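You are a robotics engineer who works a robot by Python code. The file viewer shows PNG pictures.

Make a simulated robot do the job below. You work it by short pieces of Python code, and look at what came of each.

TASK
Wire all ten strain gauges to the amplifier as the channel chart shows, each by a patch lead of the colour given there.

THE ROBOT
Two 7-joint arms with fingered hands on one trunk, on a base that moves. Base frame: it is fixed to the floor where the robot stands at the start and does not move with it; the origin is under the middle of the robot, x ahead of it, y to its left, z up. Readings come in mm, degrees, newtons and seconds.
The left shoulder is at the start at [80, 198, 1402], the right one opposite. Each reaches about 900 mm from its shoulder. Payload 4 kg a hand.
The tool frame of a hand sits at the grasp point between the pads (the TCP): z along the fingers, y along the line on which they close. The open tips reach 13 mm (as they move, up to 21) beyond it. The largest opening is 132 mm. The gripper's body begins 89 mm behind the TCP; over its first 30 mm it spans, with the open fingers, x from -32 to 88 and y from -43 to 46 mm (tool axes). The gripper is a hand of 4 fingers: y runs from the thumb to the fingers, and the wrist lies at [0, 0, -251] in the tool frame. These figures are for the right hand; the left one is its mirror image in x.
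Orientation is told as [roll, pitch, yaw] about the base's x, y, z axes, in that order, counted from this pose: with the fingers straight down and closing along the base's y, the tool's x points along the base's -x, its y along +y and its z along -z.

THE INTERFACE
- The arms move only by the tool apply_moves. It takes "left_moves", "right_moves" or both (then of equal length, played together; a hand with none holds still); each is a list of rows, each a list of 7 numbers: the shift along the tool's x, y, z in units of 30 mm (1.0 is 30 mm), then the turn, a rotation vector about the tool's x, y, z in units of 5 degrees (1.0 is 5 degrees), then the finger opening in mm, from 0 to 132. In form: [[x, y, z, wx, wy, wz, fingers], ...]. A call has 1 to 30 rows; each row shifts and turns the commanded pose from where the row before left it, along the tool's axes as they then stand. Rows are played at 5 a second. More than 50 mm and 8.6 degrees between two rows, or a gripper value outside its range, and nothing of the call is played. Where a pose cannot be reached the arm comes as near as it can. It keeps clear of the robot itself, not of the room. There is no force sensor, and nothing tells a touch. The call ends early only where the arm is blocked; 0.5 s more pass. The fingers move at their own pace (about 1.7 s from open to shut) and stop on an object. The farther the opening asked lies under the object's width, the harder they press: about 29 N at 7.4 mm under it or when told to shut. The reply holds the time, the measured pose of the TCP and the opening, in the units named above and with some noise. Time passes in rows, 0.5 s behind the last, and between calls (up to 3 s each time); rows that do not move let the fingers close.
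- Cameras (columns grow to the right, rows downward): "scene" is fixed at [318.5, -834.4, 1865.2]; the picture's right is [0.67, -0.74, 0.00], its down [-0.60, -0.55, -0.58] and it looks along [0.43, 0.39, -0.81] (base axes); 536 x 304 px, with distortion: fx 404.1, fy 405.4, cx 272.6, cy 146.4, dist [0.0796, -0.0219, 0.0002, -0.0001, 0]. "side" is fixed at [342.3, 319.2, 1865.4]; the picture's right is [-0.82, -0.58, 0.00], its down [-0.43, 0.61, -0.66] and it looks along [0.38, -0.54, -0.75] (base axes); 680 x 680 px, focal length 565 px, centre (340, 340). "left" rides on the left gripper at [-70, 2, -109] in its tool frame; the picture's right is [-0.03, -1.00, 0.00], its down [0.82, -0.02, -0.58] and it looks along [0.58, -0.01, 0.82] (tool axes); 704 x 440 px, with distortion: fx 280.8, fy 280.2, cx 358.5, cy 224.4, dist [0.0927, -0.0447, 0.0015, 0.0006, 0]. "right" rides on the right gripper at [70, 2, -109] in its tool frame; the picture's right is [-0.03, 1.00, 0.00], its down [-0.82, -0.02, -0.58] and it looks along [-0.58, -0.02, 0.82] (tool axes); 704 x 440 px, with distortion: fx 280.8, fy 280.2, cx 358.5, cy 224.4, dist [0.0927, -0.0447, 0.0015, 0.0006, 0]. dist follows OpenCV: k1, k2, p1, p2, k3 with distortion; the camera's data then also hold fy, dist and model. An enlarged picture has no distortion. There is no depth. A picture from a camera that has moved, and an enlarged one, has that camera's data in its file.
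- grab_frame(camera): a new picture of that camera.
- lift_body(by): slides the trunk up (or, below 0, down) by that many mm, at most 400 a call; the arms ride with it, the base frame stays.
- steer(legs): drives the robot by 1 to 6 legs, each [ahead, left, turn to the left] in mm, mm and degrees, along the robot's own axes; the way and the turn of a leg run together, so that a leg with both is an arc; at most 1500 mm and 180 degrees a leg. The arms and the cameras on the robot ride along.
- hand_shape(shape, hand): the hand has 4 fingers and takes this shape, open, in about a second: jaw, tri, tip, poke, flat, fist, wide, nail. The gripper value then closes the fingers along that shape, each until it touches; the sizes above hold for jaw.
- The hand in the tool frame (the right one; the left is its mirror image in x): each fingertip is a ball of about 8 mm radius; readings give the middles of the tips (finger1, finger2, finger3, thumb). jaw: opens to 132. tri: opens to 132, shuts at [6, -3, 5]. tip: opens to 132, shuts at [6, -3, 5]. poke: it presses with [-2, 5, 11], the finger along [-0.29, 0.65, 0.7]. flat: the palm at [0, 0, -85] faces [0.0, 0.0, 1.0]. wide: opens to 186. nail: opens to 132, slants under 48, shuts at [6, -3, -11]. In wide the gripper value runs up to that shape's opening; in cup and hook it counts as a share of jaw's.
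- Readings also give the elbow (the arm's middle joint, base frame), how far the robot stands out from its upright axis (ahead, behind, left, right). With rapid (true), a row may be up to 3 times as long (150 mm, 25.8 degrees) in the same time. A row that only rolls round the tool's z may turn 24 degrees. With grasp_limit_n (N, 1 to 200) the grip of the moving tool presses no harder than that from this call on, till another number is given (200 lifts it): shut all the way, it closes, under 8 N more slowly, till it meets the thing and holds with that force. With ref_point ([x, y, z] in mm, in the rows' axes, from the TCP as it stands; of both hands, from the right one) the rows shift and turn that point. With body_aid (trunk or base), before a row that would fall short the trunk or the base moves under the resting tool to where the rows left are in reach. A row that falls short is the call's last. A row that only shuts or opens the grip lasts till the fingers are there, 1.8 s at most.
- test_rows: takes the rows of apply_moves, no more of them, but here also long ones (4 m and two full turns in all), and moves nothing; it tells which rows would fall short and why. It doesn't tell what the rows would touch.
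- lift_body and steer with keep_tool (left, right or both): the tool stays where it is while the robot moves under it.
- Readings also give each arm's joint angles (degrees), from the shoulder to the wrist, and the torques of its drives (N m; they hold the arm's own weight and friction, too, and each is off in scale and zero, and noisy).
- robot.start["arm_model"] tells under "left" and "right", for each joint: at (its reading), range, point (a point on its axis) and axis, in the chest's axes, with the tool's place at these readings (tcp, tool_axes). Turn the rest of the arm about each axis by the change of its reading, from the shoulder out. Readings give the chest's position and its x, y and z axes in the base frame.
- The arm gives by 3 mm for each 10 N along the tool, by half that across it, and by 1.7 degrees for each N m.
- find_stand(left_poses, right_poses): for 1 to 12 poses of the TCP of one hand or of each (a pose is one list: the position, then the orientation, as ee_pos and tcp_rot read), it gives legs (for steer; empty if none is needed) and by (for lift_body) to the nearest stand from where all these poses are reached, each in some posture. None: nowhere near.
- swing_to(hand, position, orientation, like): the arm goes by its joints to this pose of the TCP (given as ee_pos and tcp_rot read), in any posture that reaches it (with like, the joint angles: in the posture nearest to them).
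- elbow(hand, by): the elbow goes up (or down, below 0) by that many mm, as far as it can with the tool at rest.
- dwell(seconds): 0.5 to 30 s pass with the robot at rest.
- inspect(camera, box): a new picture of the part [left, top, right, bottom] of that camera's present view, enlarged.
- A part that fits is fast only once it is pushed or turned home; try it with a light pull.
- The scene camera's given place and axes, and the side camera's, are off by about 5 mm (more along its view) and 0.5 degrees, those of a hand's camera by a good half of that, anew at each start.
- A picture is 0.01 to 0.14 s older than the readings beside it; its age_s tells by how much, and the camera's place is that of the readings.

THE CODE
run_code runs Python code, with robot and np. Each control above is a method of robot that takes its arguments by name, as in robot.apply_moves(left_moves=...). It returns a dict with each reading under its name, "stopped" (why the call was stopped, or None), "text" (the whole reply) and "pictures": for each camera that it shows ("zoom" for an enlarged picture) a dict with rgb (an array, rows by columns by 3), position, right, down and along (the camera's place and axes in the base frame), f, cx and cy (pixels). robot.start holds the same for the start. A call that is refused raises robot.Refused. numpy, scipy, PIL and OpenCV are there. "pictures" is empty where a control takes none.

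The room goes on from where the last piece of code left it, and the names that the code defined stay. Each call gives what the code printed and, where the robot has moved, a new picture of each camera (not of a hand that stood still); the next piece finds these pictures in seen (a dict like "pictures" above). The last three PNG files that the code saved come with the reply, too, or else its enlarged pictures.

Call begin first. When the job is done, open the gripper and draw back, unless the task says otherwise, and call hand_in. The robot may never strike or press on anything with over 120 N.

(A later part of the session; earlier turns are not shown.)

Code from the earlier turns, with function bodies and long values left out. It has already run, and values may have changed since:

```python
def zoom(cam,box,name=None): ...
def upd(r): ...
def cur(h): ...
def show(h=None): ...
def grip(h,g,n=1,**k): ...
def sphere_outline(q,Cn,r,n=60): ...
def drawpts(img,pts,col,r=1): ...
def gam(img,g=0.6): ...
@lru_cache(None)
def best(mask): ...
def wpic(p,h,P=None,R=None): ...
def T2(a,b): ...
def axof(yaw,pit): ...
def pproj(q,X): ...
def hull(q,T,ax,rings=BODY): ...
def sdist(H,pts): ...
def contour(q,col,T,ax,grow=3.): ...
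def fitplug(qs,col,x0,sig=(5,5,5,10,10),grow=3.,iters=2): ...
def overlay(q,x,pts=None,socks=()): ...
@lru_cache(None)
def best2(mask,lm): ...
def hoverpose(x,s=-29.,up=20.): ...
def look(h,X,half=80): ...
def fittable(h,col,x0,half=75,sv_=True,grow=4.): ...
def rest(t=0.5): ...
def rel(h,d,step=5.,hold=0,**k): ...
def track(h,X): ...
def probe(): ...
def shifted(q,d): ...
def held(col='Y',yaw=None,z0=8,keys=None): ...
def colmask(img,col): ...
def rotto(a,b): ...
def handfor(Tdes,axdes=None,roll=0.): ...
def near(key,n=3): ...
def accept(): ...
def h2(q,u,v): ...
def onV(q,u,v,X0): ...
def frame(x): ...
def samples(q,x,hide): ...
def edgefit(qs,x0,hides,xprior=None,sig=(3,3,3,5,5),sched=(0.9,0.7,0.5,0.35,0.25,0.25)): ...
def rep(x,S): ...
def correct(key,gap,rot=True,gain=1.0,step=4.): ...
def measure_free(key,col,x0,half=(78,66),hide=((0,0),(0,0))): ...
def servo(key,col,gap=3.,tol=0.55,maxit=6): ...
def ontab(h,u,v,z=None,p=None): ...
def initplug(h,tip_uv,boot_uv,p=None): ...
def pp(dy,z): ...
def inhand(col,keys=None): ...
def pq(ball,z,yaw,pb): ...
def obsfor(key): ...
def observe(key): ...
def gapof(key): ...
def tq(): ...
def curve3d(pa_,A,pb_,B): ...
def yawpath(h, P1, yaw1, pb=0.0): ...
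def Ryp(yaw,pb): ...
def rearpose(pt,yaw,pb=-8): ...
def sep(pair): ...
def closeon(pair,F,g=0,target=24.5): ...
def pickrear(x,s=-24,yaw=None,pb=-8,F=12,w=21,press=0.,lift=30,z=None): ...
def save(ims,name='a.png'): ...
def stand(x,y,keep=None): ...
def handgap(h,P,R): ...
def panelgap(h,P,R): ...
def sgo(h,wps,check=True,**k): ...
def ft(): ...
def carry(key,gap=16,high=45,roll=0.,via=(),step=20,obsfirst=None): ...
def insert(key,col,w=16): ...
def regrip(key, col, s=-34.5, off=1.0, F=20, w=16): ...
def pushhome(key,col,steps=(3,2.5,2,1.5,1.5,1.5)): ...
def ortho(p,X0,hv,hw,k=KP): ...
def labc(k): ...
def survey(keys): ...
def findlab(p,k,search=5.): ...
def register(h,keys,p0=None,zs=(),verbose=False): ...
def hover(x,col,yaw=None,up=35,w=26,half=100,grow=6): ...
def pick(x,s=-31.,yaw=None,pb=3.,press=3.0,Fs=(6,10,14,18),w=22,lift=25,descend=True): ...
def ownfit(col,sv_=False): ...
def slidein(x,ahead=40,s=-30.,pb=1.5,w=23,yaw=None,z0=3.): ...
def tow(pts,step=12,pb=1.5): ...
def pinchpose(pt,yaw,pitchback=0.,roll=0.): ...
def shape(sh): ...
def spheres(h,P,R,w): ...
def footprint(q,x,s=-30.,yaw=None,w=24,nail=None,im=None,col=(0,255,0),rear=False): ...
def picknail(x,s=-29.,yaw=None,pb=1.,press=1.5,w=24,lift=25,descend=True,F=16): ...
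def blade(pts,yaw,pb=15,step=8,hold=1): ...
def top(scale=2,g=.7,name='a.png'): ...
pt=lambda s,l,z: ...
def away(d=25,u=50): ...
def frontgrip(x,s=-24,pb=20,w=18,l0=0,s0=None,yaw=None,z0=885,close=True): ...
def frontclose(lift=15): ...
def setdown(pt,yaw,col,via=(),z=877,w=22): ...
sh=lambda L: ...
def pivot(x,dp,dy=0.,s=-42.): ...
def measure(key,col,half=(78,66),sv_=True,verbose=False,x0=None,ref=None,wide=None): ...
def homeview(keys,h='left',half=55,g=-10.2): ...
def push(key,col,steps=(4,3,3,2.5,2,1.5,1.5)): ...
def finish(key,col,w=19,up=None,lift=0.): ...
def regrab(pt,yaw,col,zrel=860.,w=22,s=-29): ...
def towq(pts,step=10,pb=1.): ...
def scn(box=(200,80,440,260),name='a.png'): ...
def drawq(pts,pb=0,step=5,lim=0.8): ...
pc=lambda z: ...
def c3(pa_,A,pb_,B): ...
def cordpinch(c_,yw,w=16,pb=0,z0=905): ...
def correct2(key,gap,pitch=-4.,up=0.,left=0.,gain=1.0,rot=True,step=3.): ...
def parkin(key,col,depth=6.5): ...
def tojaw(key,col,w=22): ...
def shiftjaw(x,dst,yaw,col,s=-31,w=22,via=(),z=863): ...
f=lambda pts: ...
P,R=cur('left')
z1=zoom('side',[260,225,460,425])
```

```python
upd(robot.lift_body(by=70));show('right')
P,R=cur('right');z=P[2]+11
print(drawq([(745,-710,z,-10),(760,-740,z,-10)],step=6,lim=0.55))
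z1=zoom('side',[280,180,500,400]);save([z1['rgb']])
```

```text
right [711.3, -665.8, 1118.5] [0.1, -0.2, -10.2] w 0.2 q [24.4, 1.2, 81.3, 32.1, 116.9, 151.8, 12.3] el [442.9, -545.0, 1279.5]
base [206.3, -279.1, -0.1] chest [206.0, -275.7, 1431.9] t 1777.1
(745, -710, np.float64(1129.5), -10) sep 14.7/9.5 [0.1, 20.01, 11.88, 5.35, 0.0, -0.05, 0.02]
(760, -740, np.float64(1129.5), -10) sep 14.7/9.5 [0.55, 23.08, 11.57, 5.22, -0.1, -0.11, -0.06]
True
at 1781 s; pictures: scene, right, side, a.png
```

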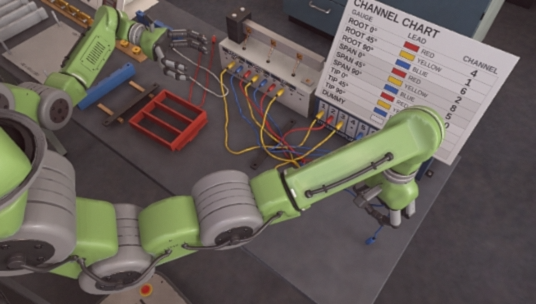

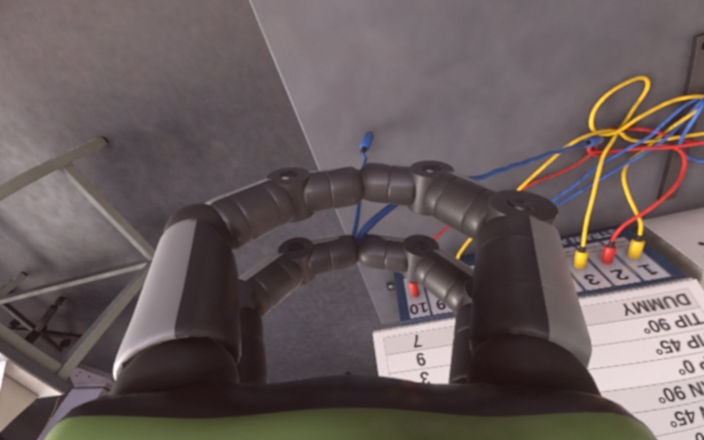

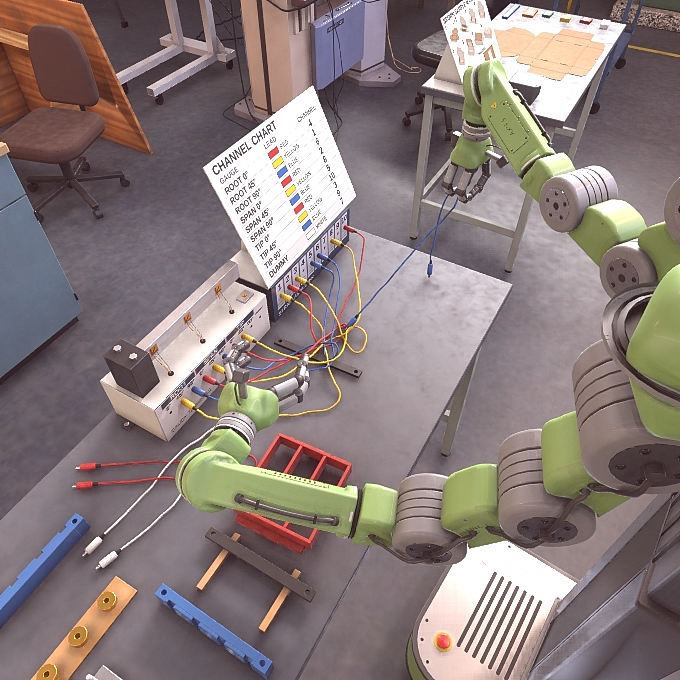

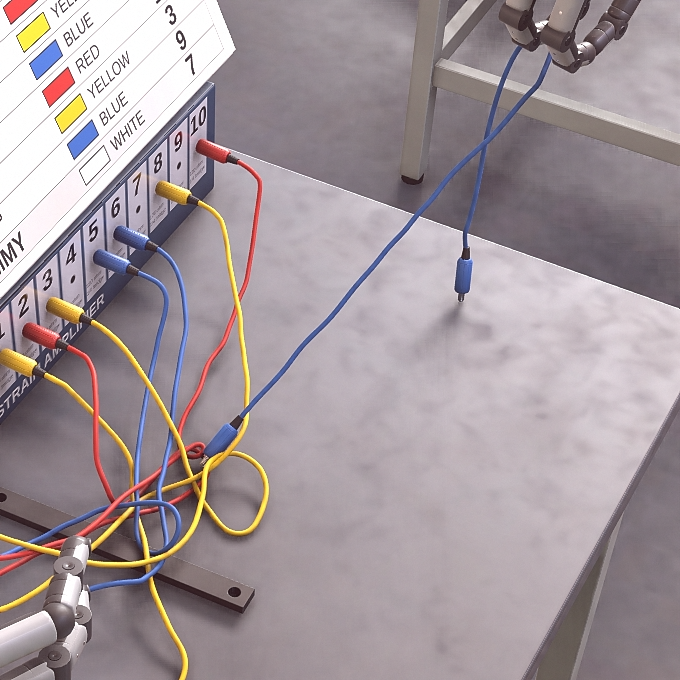

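```python
print(drawq([(705,-755,1128,-10),(655,-765,1122,-10)],step=5,lim=0.55))
z1=zoom('side',[300,180,520,400]);save([z1['rgb']])
```

```text
(705, -755, 1128, -10) sep 14.7/9.5 [0.7, 20.61, 11.73, 5.27, -0.19, 0.05, -0.07]
(655, -765, 1122, -10) sep 14.7/9.5 [0.03, 17.95, 11.76, 4.88, -0.25, 0.07, 0.01]
True
at 1788 s; pictures: scene, right, side, a.png
```

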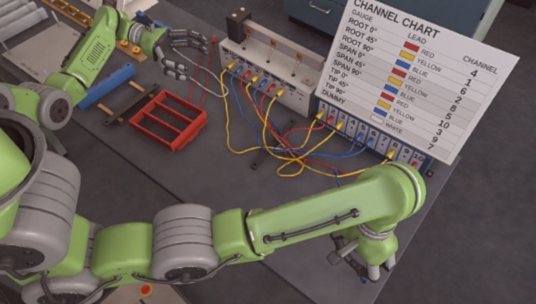

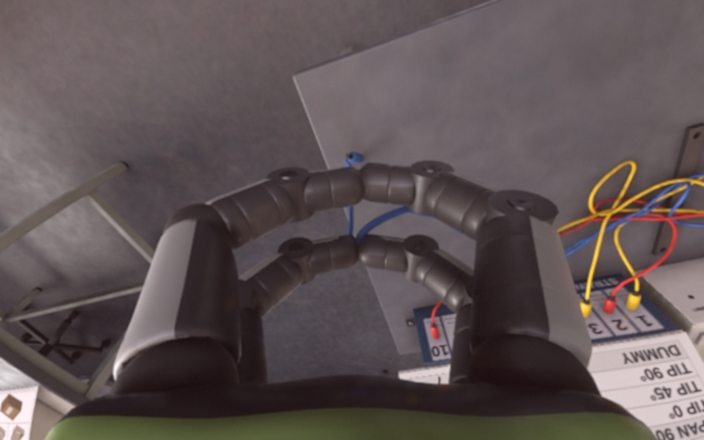

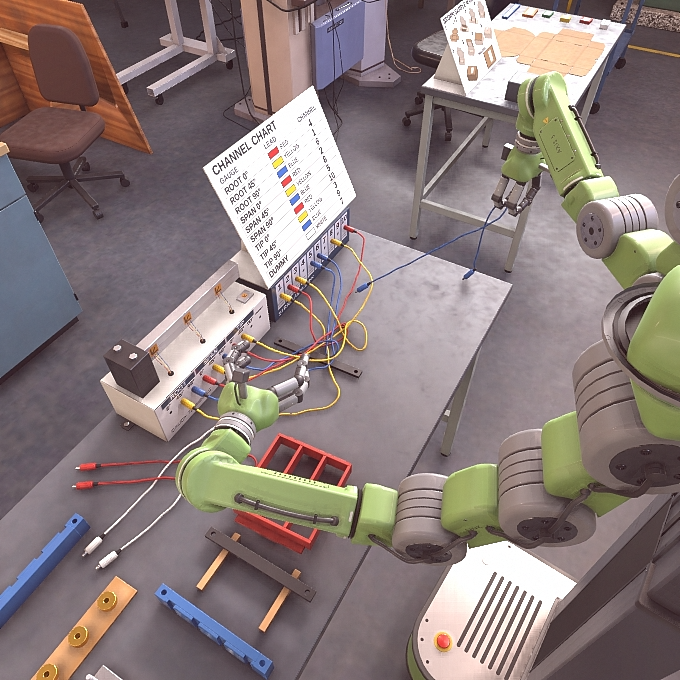

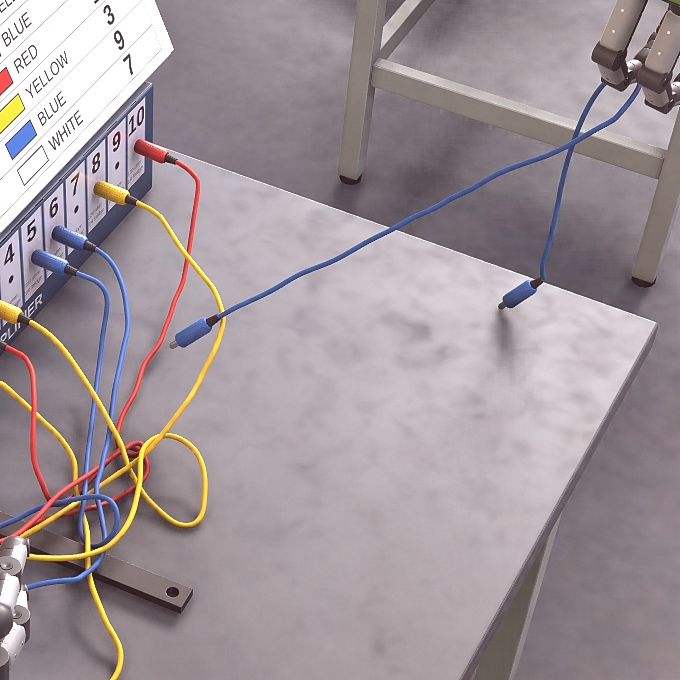

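```python
for p,pb in [((680,-745,1160),-15),((720,-710,1215),-35),((760,-680,1265),-50)]:
    sgo('right',[pinchpose(list(p),-10,pb)],step=6,astep=3,hold=1);print(p,ft(),tq())
z1=zoom('side',[300,130,570,400]);save([z1['rgb']])
```

```text
(680, -745, 1160) front sep 14.7 z -9.9 rear sep 9.5 z -10.4 tcp z 1144.5 j3 11.28 j4 5.24 [0.39, 14.69, 11.28, 5.24, 0.25, -0.21, -0.05]
(720, -710, 1215) front sep 14.7 z -9.9 rear sep 9.5 z -10.4 tcp z 1194.7 j3 11.07 j4 5.47 [0.52, 12.17, 11.07, 5.47, 0.39, -0.42, -0.05]
(760, -680, 1265) front sep 14.7 z -9.9 rear sep 9.5 z -10.4 tcp z 1243.9 j3 11.11 j4 4.79 [0.39, 12.12, 11.11, 4.79, 0.31, -0.57, -0.02]
at 1798 s; pictures: scene, right, side, a.png
```

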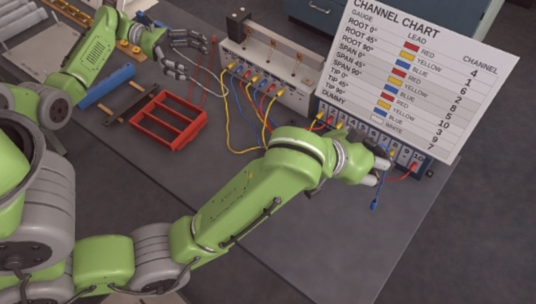

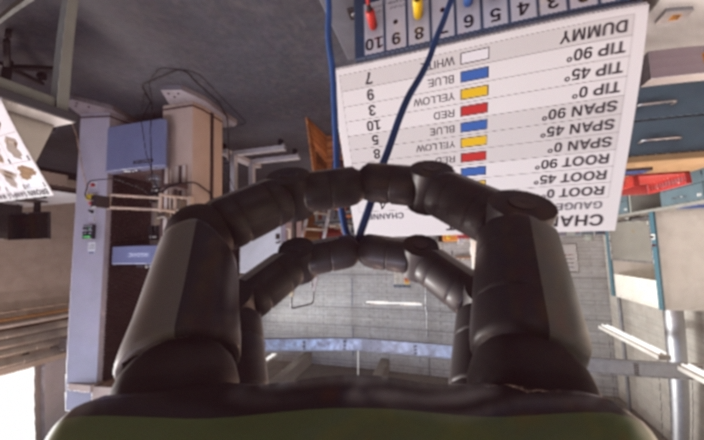

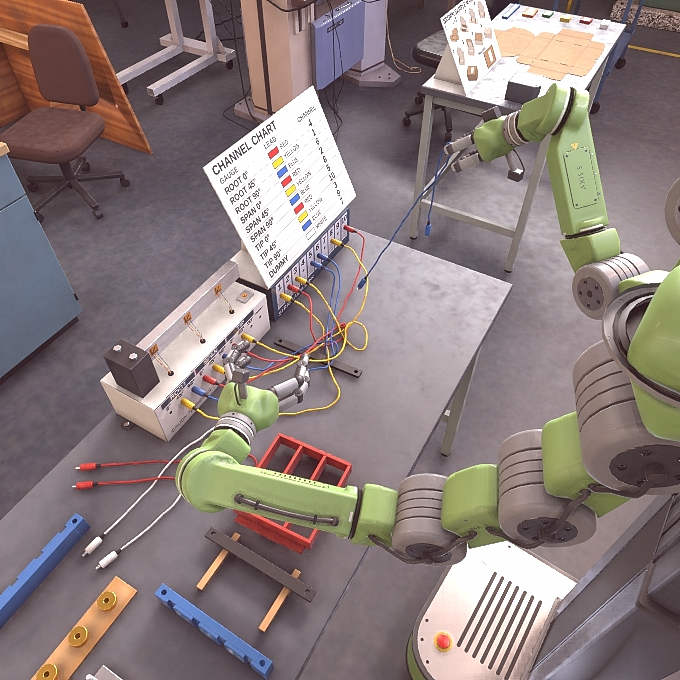

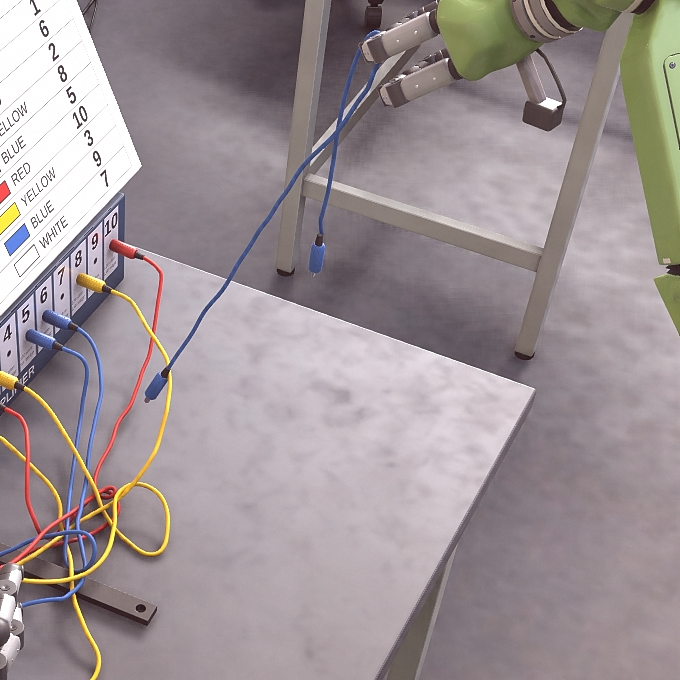

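```python
for p,pb in [((775,-665,1300),-58),((785,-655,1335),-65)]:
    sgo('right',[pinchpose(list(p),-10,pb)],step=6,astep=3,hold=1);print(p,ft(),tq())
rest(1.5)
z1=zoom('side',[280,100,580,400]);save([z1['rgb']])
```

```text
(775, -665, 1300) front sep 14.7 z -9.9 rear sep 9.5 z -10.4 tcp z 1277.1 j3 9.97 j4 4.93 [0.21, 11.49, 9.97, 4.93, 0.47, -0.86, -0.08]
(785, -655, 1335) front sep 14.7 z -9.9 rear sep 9.5 z -10.4 tcp z 1315.1 j3 10.43 j4 4.7 [-0.03, 13.54, 10.43, 4.7, 0.17, -0.97, -0.08]
at 1808 s; pictures: scene, right, side, a.png
```

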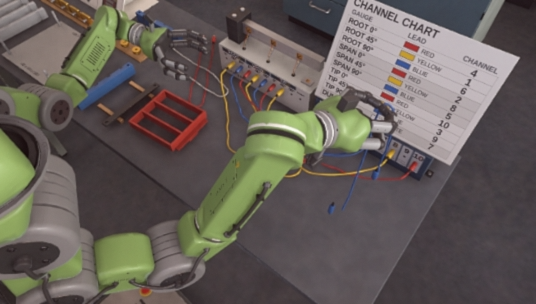

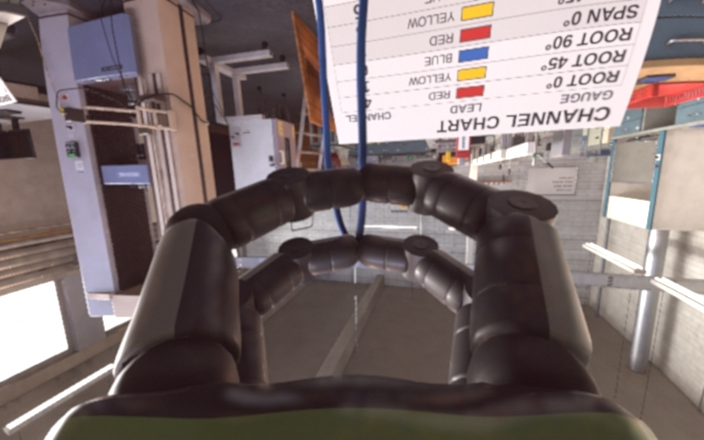

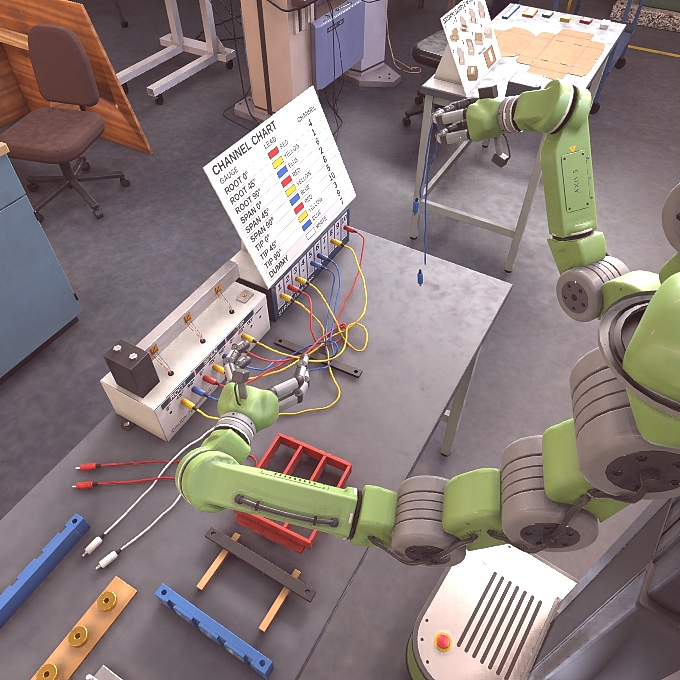

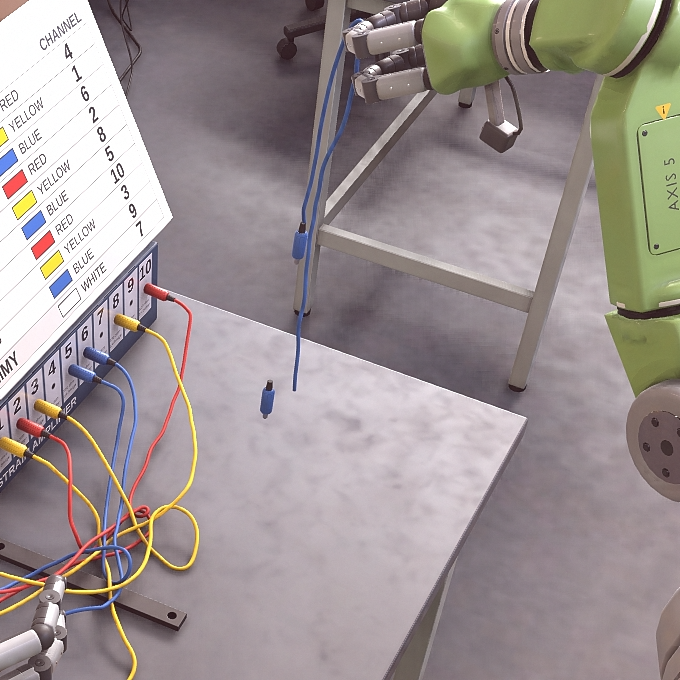

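```python
rest(6)
z1=zoom('side',[370,180,490,300]);rest(3);z2=zoom('side',[370,180,490,300]);save([z1['rgb'],z2['rgb']])
```

```text
at 1821 s; pictures: scene, side, a.png
```

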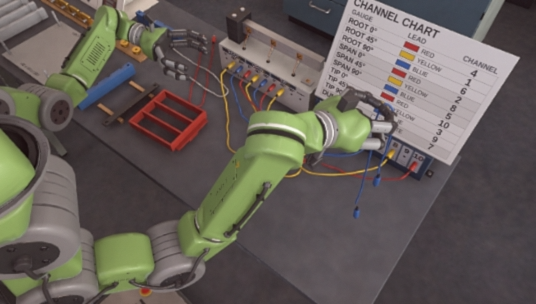

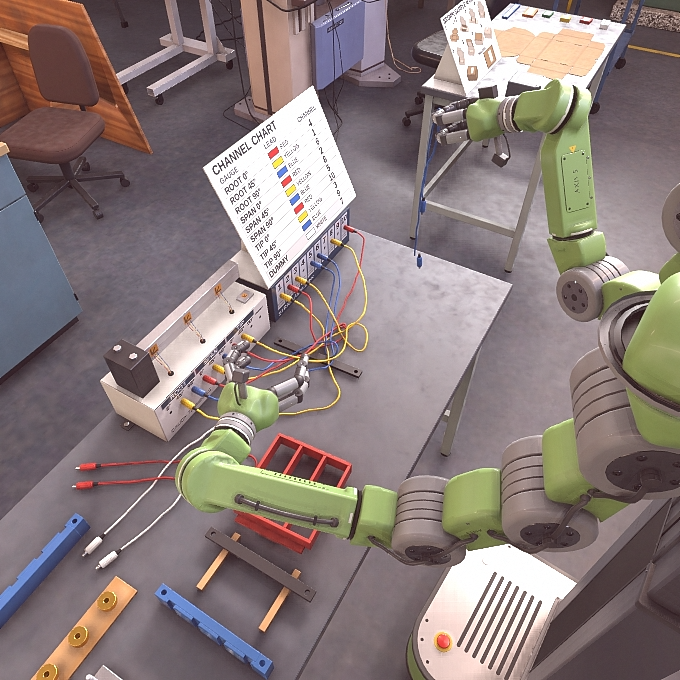

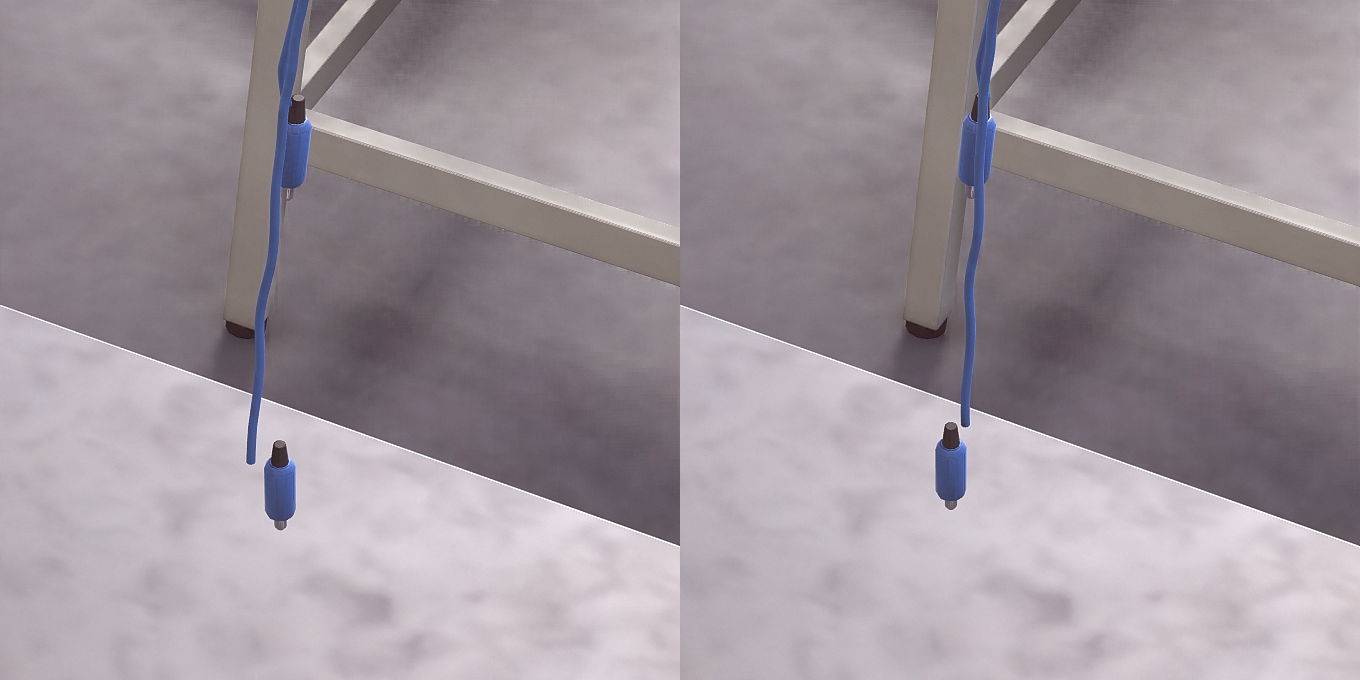

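```python
for p,pb in [((835,-595,1335),-65),((835,-595,1290),-58),((805,-630,1240),-45),((820,-680,1185),-28),((850,-705,1150),-15),((850,-705,1132),-10),((790,-700,1085),-3),((700,-690,990),0),((625,-670,900),0),((600,-660,864),0)]:
    sgo('right',[pinchpose(list(p),-10,pb)],step=9,astep=3,hold=1)
print(ft())
z1=zoom('side',[330,210,530,410]);save([z1['rgb']])
```

```text
front sep 14.3 z -9.3 rear sep 9.5 z -10.4 tcp z 852.8 j3 8.87 j4 5.55
at 1849 s; pictures: scene, right, side, a.png
```

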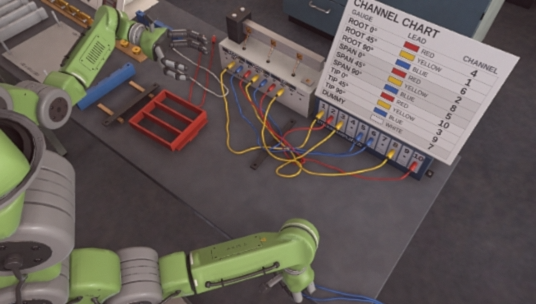

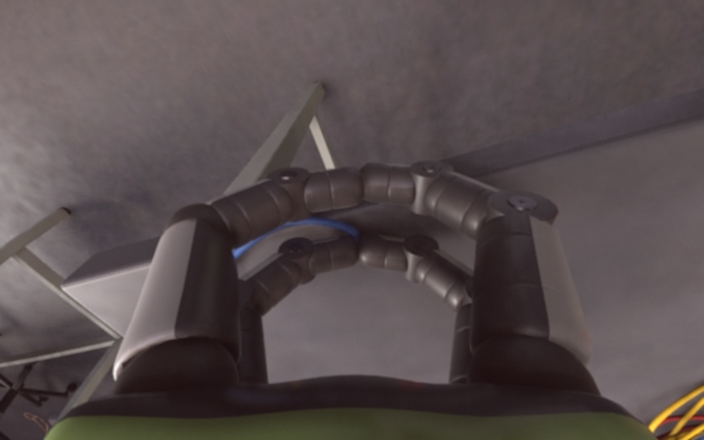

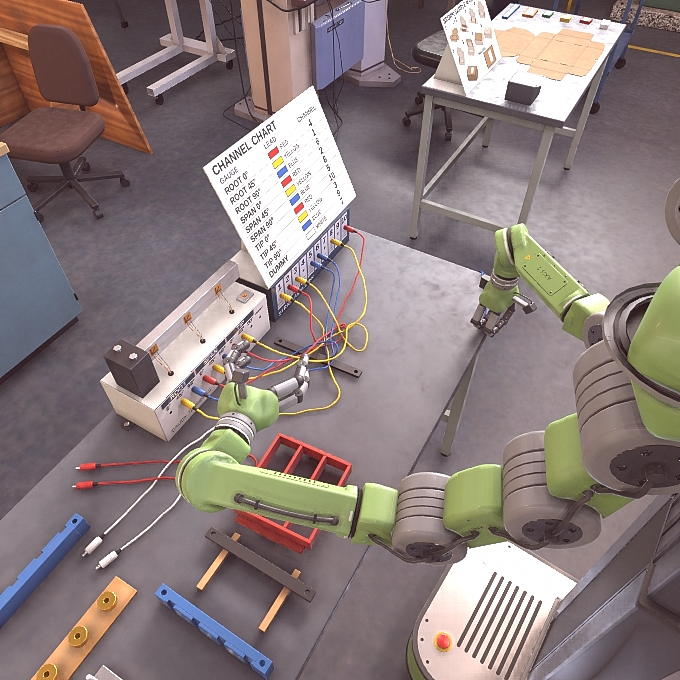

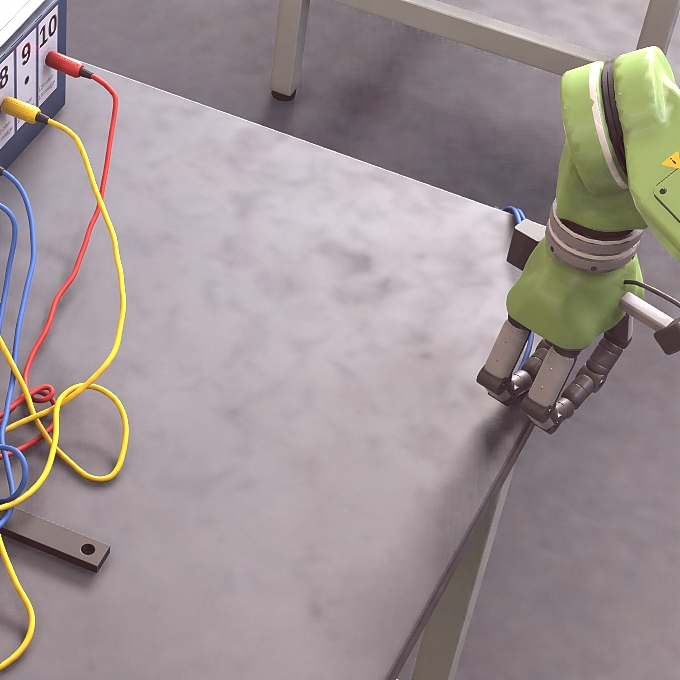

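```python
grip('right',0,2,grasp_limit_n=8)
for p,pb in [((615,-690,930),0),((640,-740,1040),0),((660,-750,1120),-3)]:
    sgo('right',[pinchpose(list(p),-10,pb)],step=8,astep=3,hold=1);print(p,ft(),tq())
z1=zoom('scene',[300,130,480,304]);z2=zoom('side',[400,160,560,320]);save([z1['rgb'],z2['rgb']])
```

```text
(615, -690, 930) front sep 13.7 z -9.3 rear sep 9.5 z -10.4 tcp z 919.1 j3 10.16 j4 5.09 [0.2, 11.44, 10.16, 5.09, -0.01, 0.06, -0.03]
(640, -740, 1040) front sep 13.7 z -9.3 rear sep 9.5 z -10.4 tcp z 1027.4 j3 11.93 j4 5.8 [0.29, 14.37, 11.93, 5.8, 0.01, 0.19, -0.09]
(660, -750, 1120) front sep 13.7 z -9.3 rear sep 9.5 z -10.4 tcp z 1108.8 j3 11.58 j4 4.82 [0.17, 15.62, 11.58, 4.82, 0.04, 0.11, -0.07]
at 1861 s; pictures: scene, right, side, a.png
```

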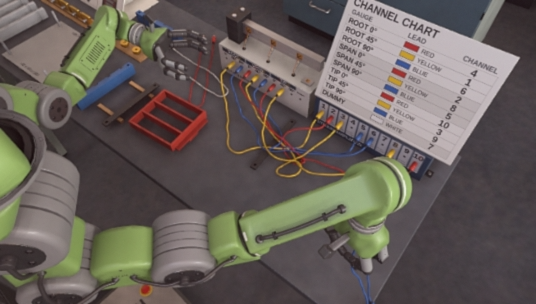

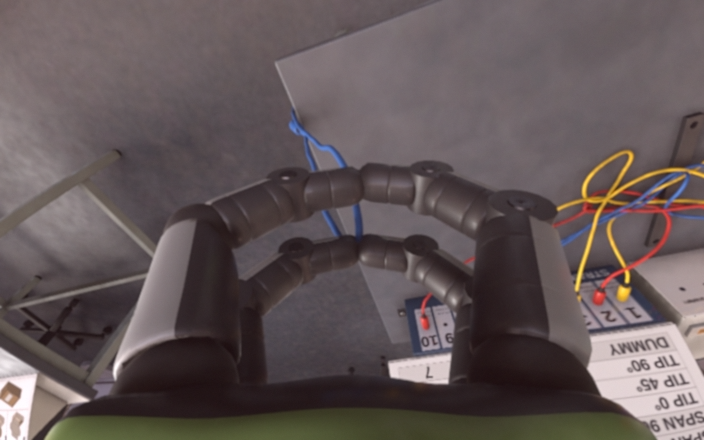

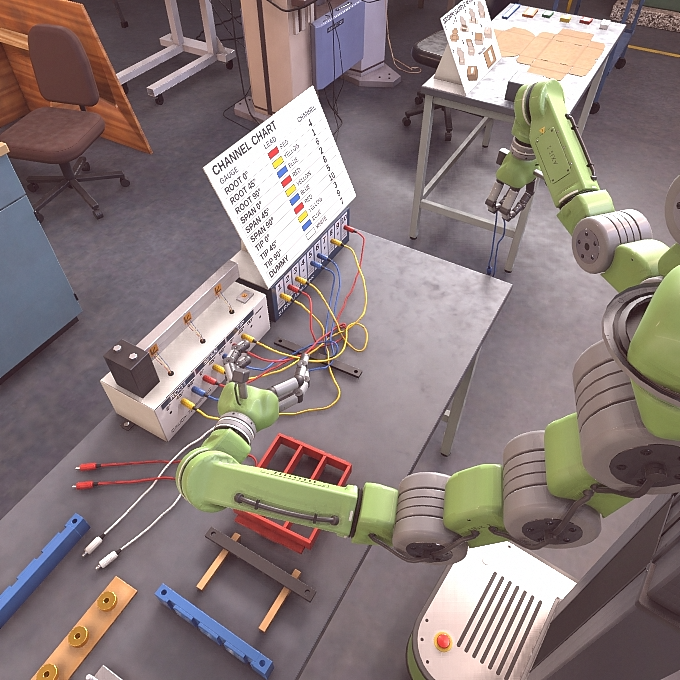

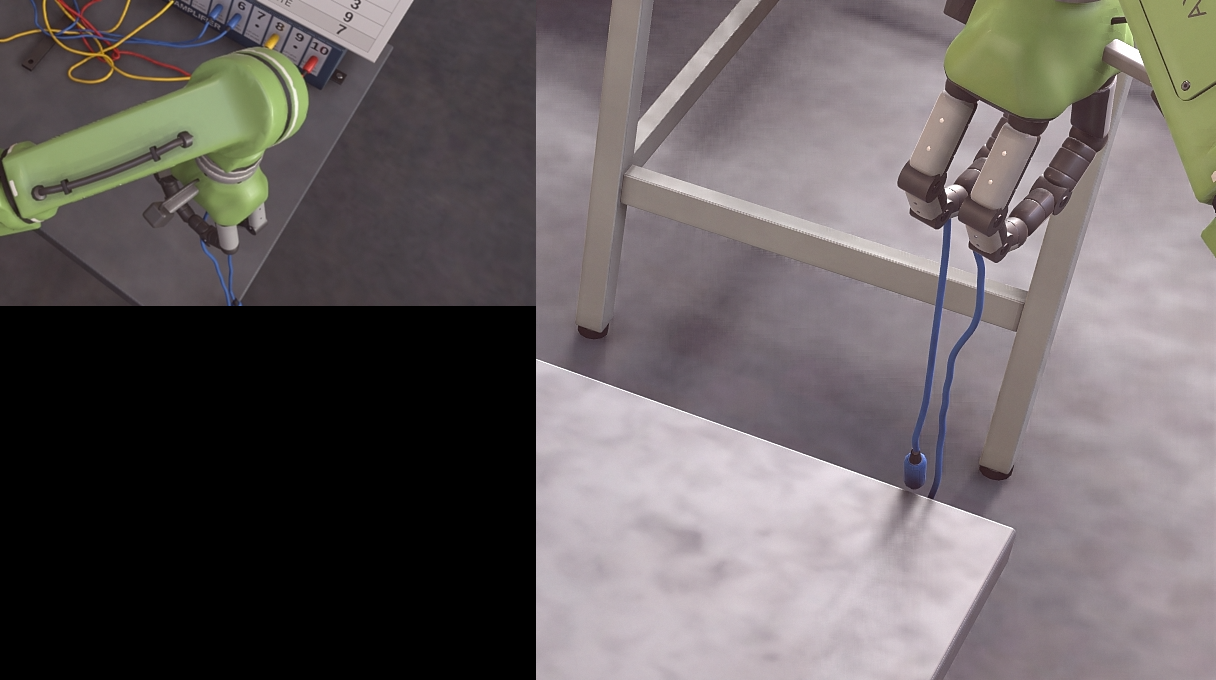

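```python
for p,pb in [((665,-775,1180),-22),((680,-780,1250),-48),((700,-770,1325),-65),((790,-745,1335),-65),((880,-730,1335),-65)]:
    sgo('right',[pinchpose(list(p),-10,pb)],step=7,astep=3,hold=1);print(p,ft(),tq())
rest(3)
z2=zoom('side',[340,120,520,300]);save([z2['rgb']])
```

```text
(665, -775, 1180) front sep 13.7 z -9.3 rear sep 9.5 z -10.4 tcp z 1162.7 j3 11.25 j4 5.14 [0.26, 15.28, 11.25, 5.14, 0.32, -0.02, -0.03]
(680, -780, 1250) front sep 13.7 z -9.3 rear sep 9.5 z -10.4 tcp z 1228.3 j3 10.14 j4 4.17 [0.16, 14.82, 10.14, 4.17, 0.42, -0.25, -0.03]
Traceback (most recent call last):
  File "code265", line 2, in <module>
    sgo('right',[pinchpose(list(p),-10,pb)],step=7,astep=3,hold=1);print(p,ft(),tq())
    ~~~^^^^^^^^^^^^^^^^^^^^^^^^^^^^^^^^^^^^^^^^^^^^^^^^^^^^^^^^^^^
  File "code71", line 33, in sgo
    if not t.startswith('every row'): raise RuntimeError(t[:700])
                                      ^^^^^^^^^^^^^^^^^^^^^^^^^^^
RuntimeError: right hand would fall short: row 6, 7, 8, 9, 10, 11, 12 (row 6: joint 5 at its end (1 is at the shoulder); short by 5.0 mm and 1.0 degrees; another posture of the arm reaches the last pose; with body_aid the robot looks for a place from which the rows are in reach)
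right fingertips at the last pose, as now bent (base frame): [[687.0, -762.0, 1293.0], [702.0, -765.0, 1326.0], [699.0, -778.0, 1326.0], [683.0, -772.0, 1294.0]]
at 1867 s; pictures: scene, right, side
```

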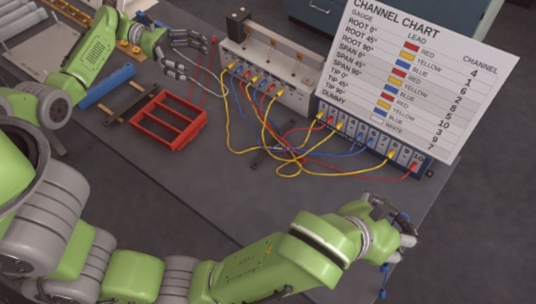

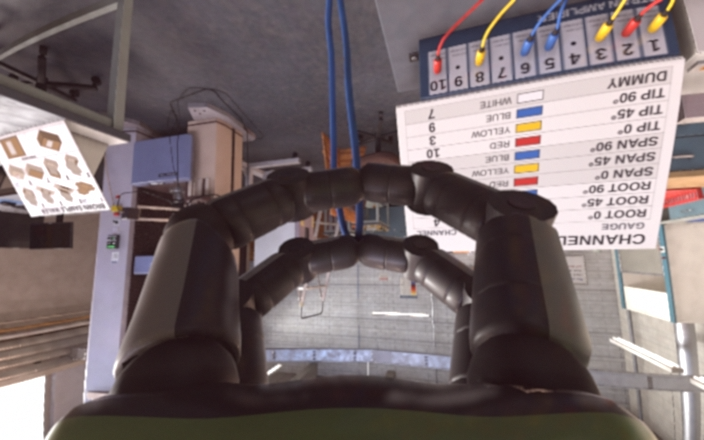

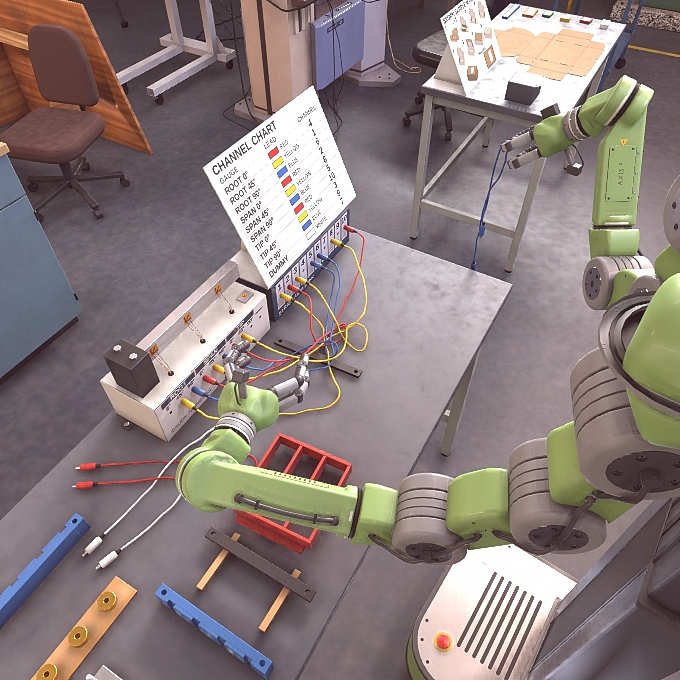

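```python
for p,pb in [((730,-775,1285),-50),((790,-755,1315),-55),((880,-725,1320),-55)]:
    sgo('right',[pinchpose(list(p),-10,pb)],step=7,astep=3,hold=1);print(p,ft(),tq())
rest(3)
z2=zoom('side',[340,100,530,290]);save([z2['rgb']])
```

```text
(730, -775, 1285) front sep 13.7 z -9.3 rear sep 9.5 z -10.4 tcp z 1265.9 j3 9.9 j4 4.38 [0.49, 15.95, 9.9, 4.38, 0.58, -0.47, 0.02]
(790, -755, 1315) front sep 13.7 z -9.3 rear sep 9.5 z -10.4 tcp z 1293.5 j3 10.26 j4 4.36 [0.27, 18.62, 10.26, 4.36, 0.45, -0.59, -0.02]
(880, -725, 1320) front sep 13.7 z -9.3 rear sep 9.5 z -10.4 tcp z 1298.2 j3 10.88 j4 4.88 [0.31, 21.89, 10.88, 4.88, 0.23, -0.64, -0.03]
at 1882 s; pictures: scene, right, side, a.png
```

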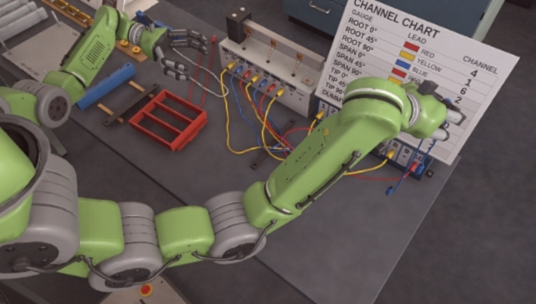

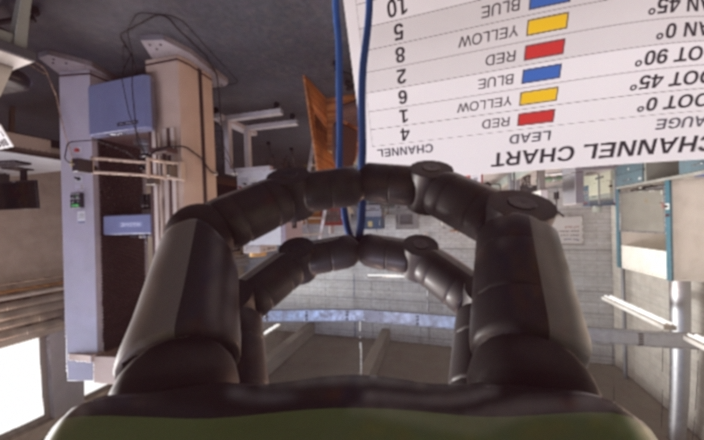

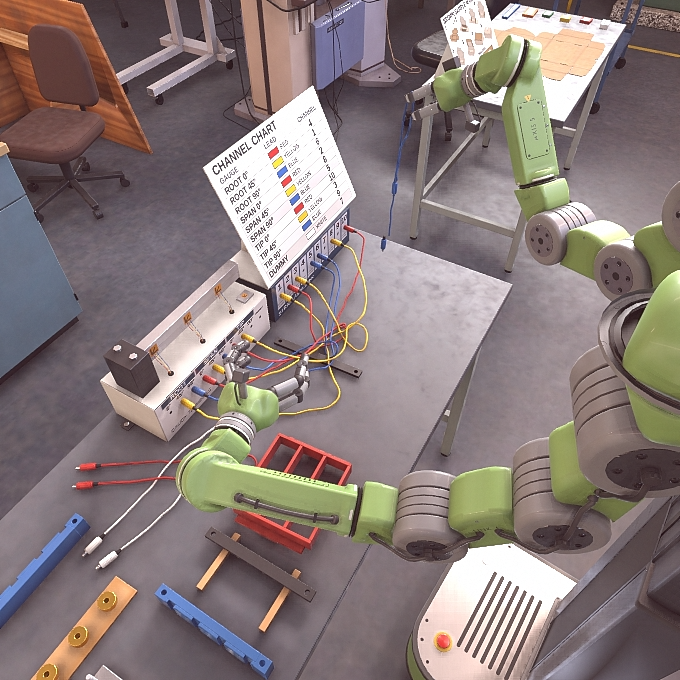

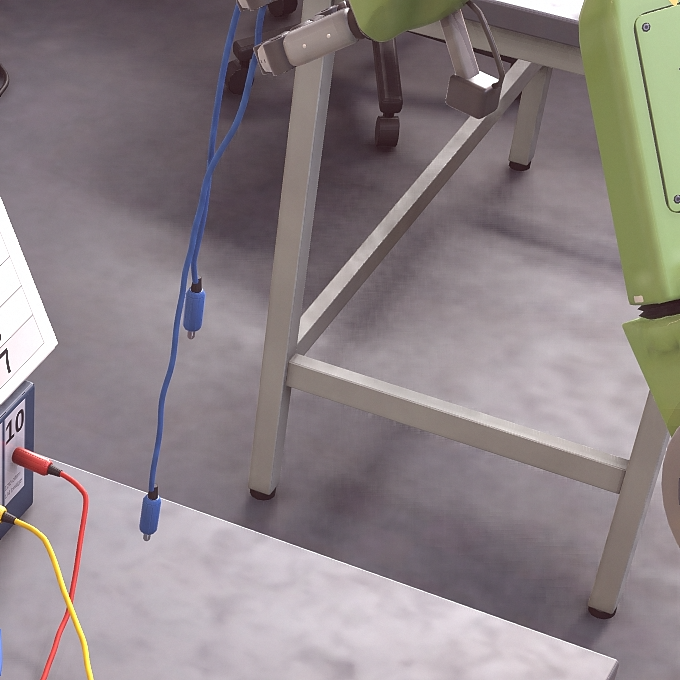

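```python
T1=np.array([885,-722.]);d=np.array([-0.56,0.83])
for h,z,pb,yw in [(30,1296,-52,-10),(80,1282,-50,-12),(160,1252,-42,-15),(240,1202,-28,-20),(305,1145,-14,-25)]:
    sgo('right',[pinchpose([*(T1+h*d),z],yw,pb)],step=8,astep=3,hold=0)
print(ft());z2=zoom('side',[330,200,510,380]);save([z2['rgb']])
```

```text
front sep 13.7 z -9.3 rear sep 9.5 z -10.4 tcp z 1129.9 j3 11.31 j4 5.06
at 1900 s; pictures: scene, right, side, a.png
```

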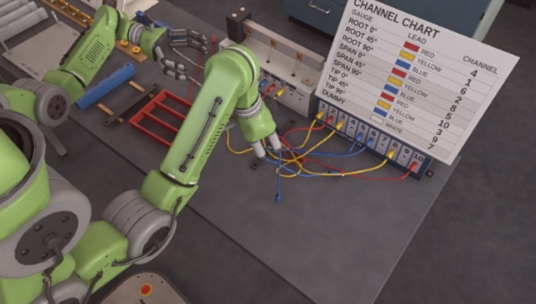

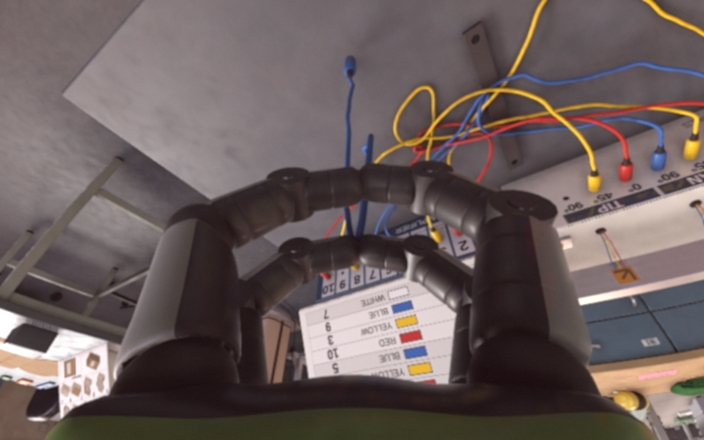

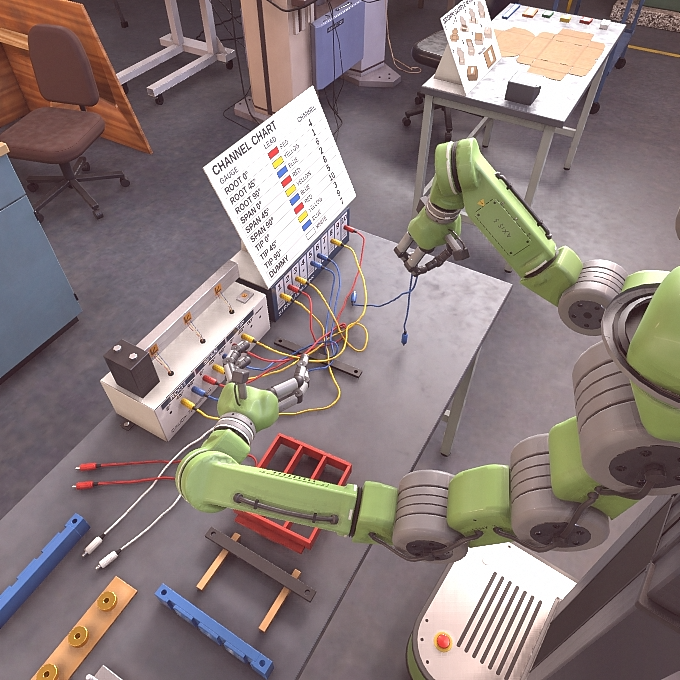

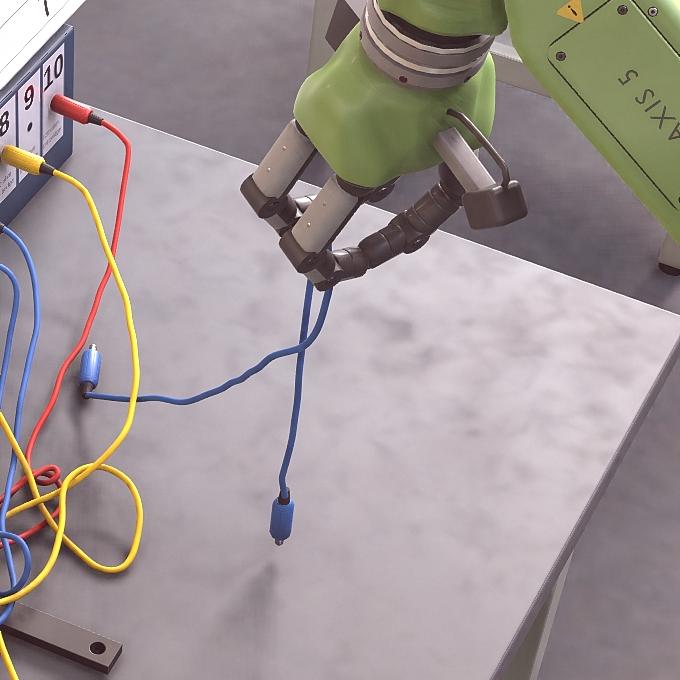

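```python
for p,pb,yw in [((660,-540,1160),-16,-20),((610,-620,1160),-16,-10),((585,-700,1160),-16,0)]:
    sgo('right',[pinchpose(list(p),yw,pb)],step=8,astep=3,hold=0)
rest(1);print(ft(),tq());z2=zoom('side',[330,190,550,410]);save([z2['rgb']])
```

```text
STOPPED: stopped in row 5 (right hand): the arm was blocked (arm near the robot's body); the commanded pose is now the measured one
t: 1909.1
left_ee_pos: [791.0, -118.7, 1116.4]
left_tcp_rot: [-0.2, -82.0, -70.5]
left_gripper_width: 91.1
left_shape: jaw
left_fingertips: [[-17.9, 52.1, 4.8], [17.9, 53.5, 5.2], [18.3, -53.0, 5.5], [-17.6, -54.3, 3.9]]
left_joint angles: [24.7, 10.2, 26.0, 61.1, 122.7, -118.4, 46.5]
left_joint torques: [0.72, 14.31, 14.1, 5.22, 1.15, 0.68, 0.09]
left_elbow: [424.2, -11.5, 1149.7]
right_ee_pos: [633.1, -554.5, 1144.3]
right_tcp_rot: [0.1, -15.9, -17.5]
right_gripper_width: 0.2
right_shape: nail
right_fingertips: [[18.5, 6.7, -9.4], [-17.9, 7.5, -8.8], [-17.3, -6.2, -9.8], [17.9, -2.8, -11.5]]
STOPPED: stopped in row 13 (right hand): the arm was blocked (arm near the robot's body); the commanded pose is now the measured one
t: 1912.4
left_ee_pos: [790.7, -118.8, 1116.5]
left_tcp_rot: [-0.1, -82.0, -70.5]
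left_gripper_width: 91.1
left_shape: jaw
left_fingertips: [[-17.9, 52.1, 4.8], [17.9, 53.5, 5.2], [18.3, -53.0, 5.5], [-17.6, -54.3, 3.9]]
left_joint angles: [24.7, 10.1, 26.3, 61.4, 122.8, -118.5, 47.0]
left_joint torques: [0.73, 14.59, 14.4, 5.05, 1.15, 0.76, 0.04]
left_elbow: [424.2, -14.3, 1142.6]
right_ee_pos: [598.4, -637.2, 1144.2]
right_tcp_rot: [0.1, -15.9, -7.8]
right_gripper_width: 0.2
right_shape: nail
right_fingertips: [[18.5, 6.7, -9.4], [-17.9, 7.5, -8.8], [-17.3, -6.2, -9.8], [17.9, -2.8, -11.5]]

front sep 13.7 z -9.3 rear sep 9.5 z -10.4 tcp z 1144.1 j3 10.21 j4 4.91 [0.28, 6.63, 10.21, 4.91, 0.2, 0.04, -0.05]
at 1914 s; pictures: scene, right, left, side, a.png
```

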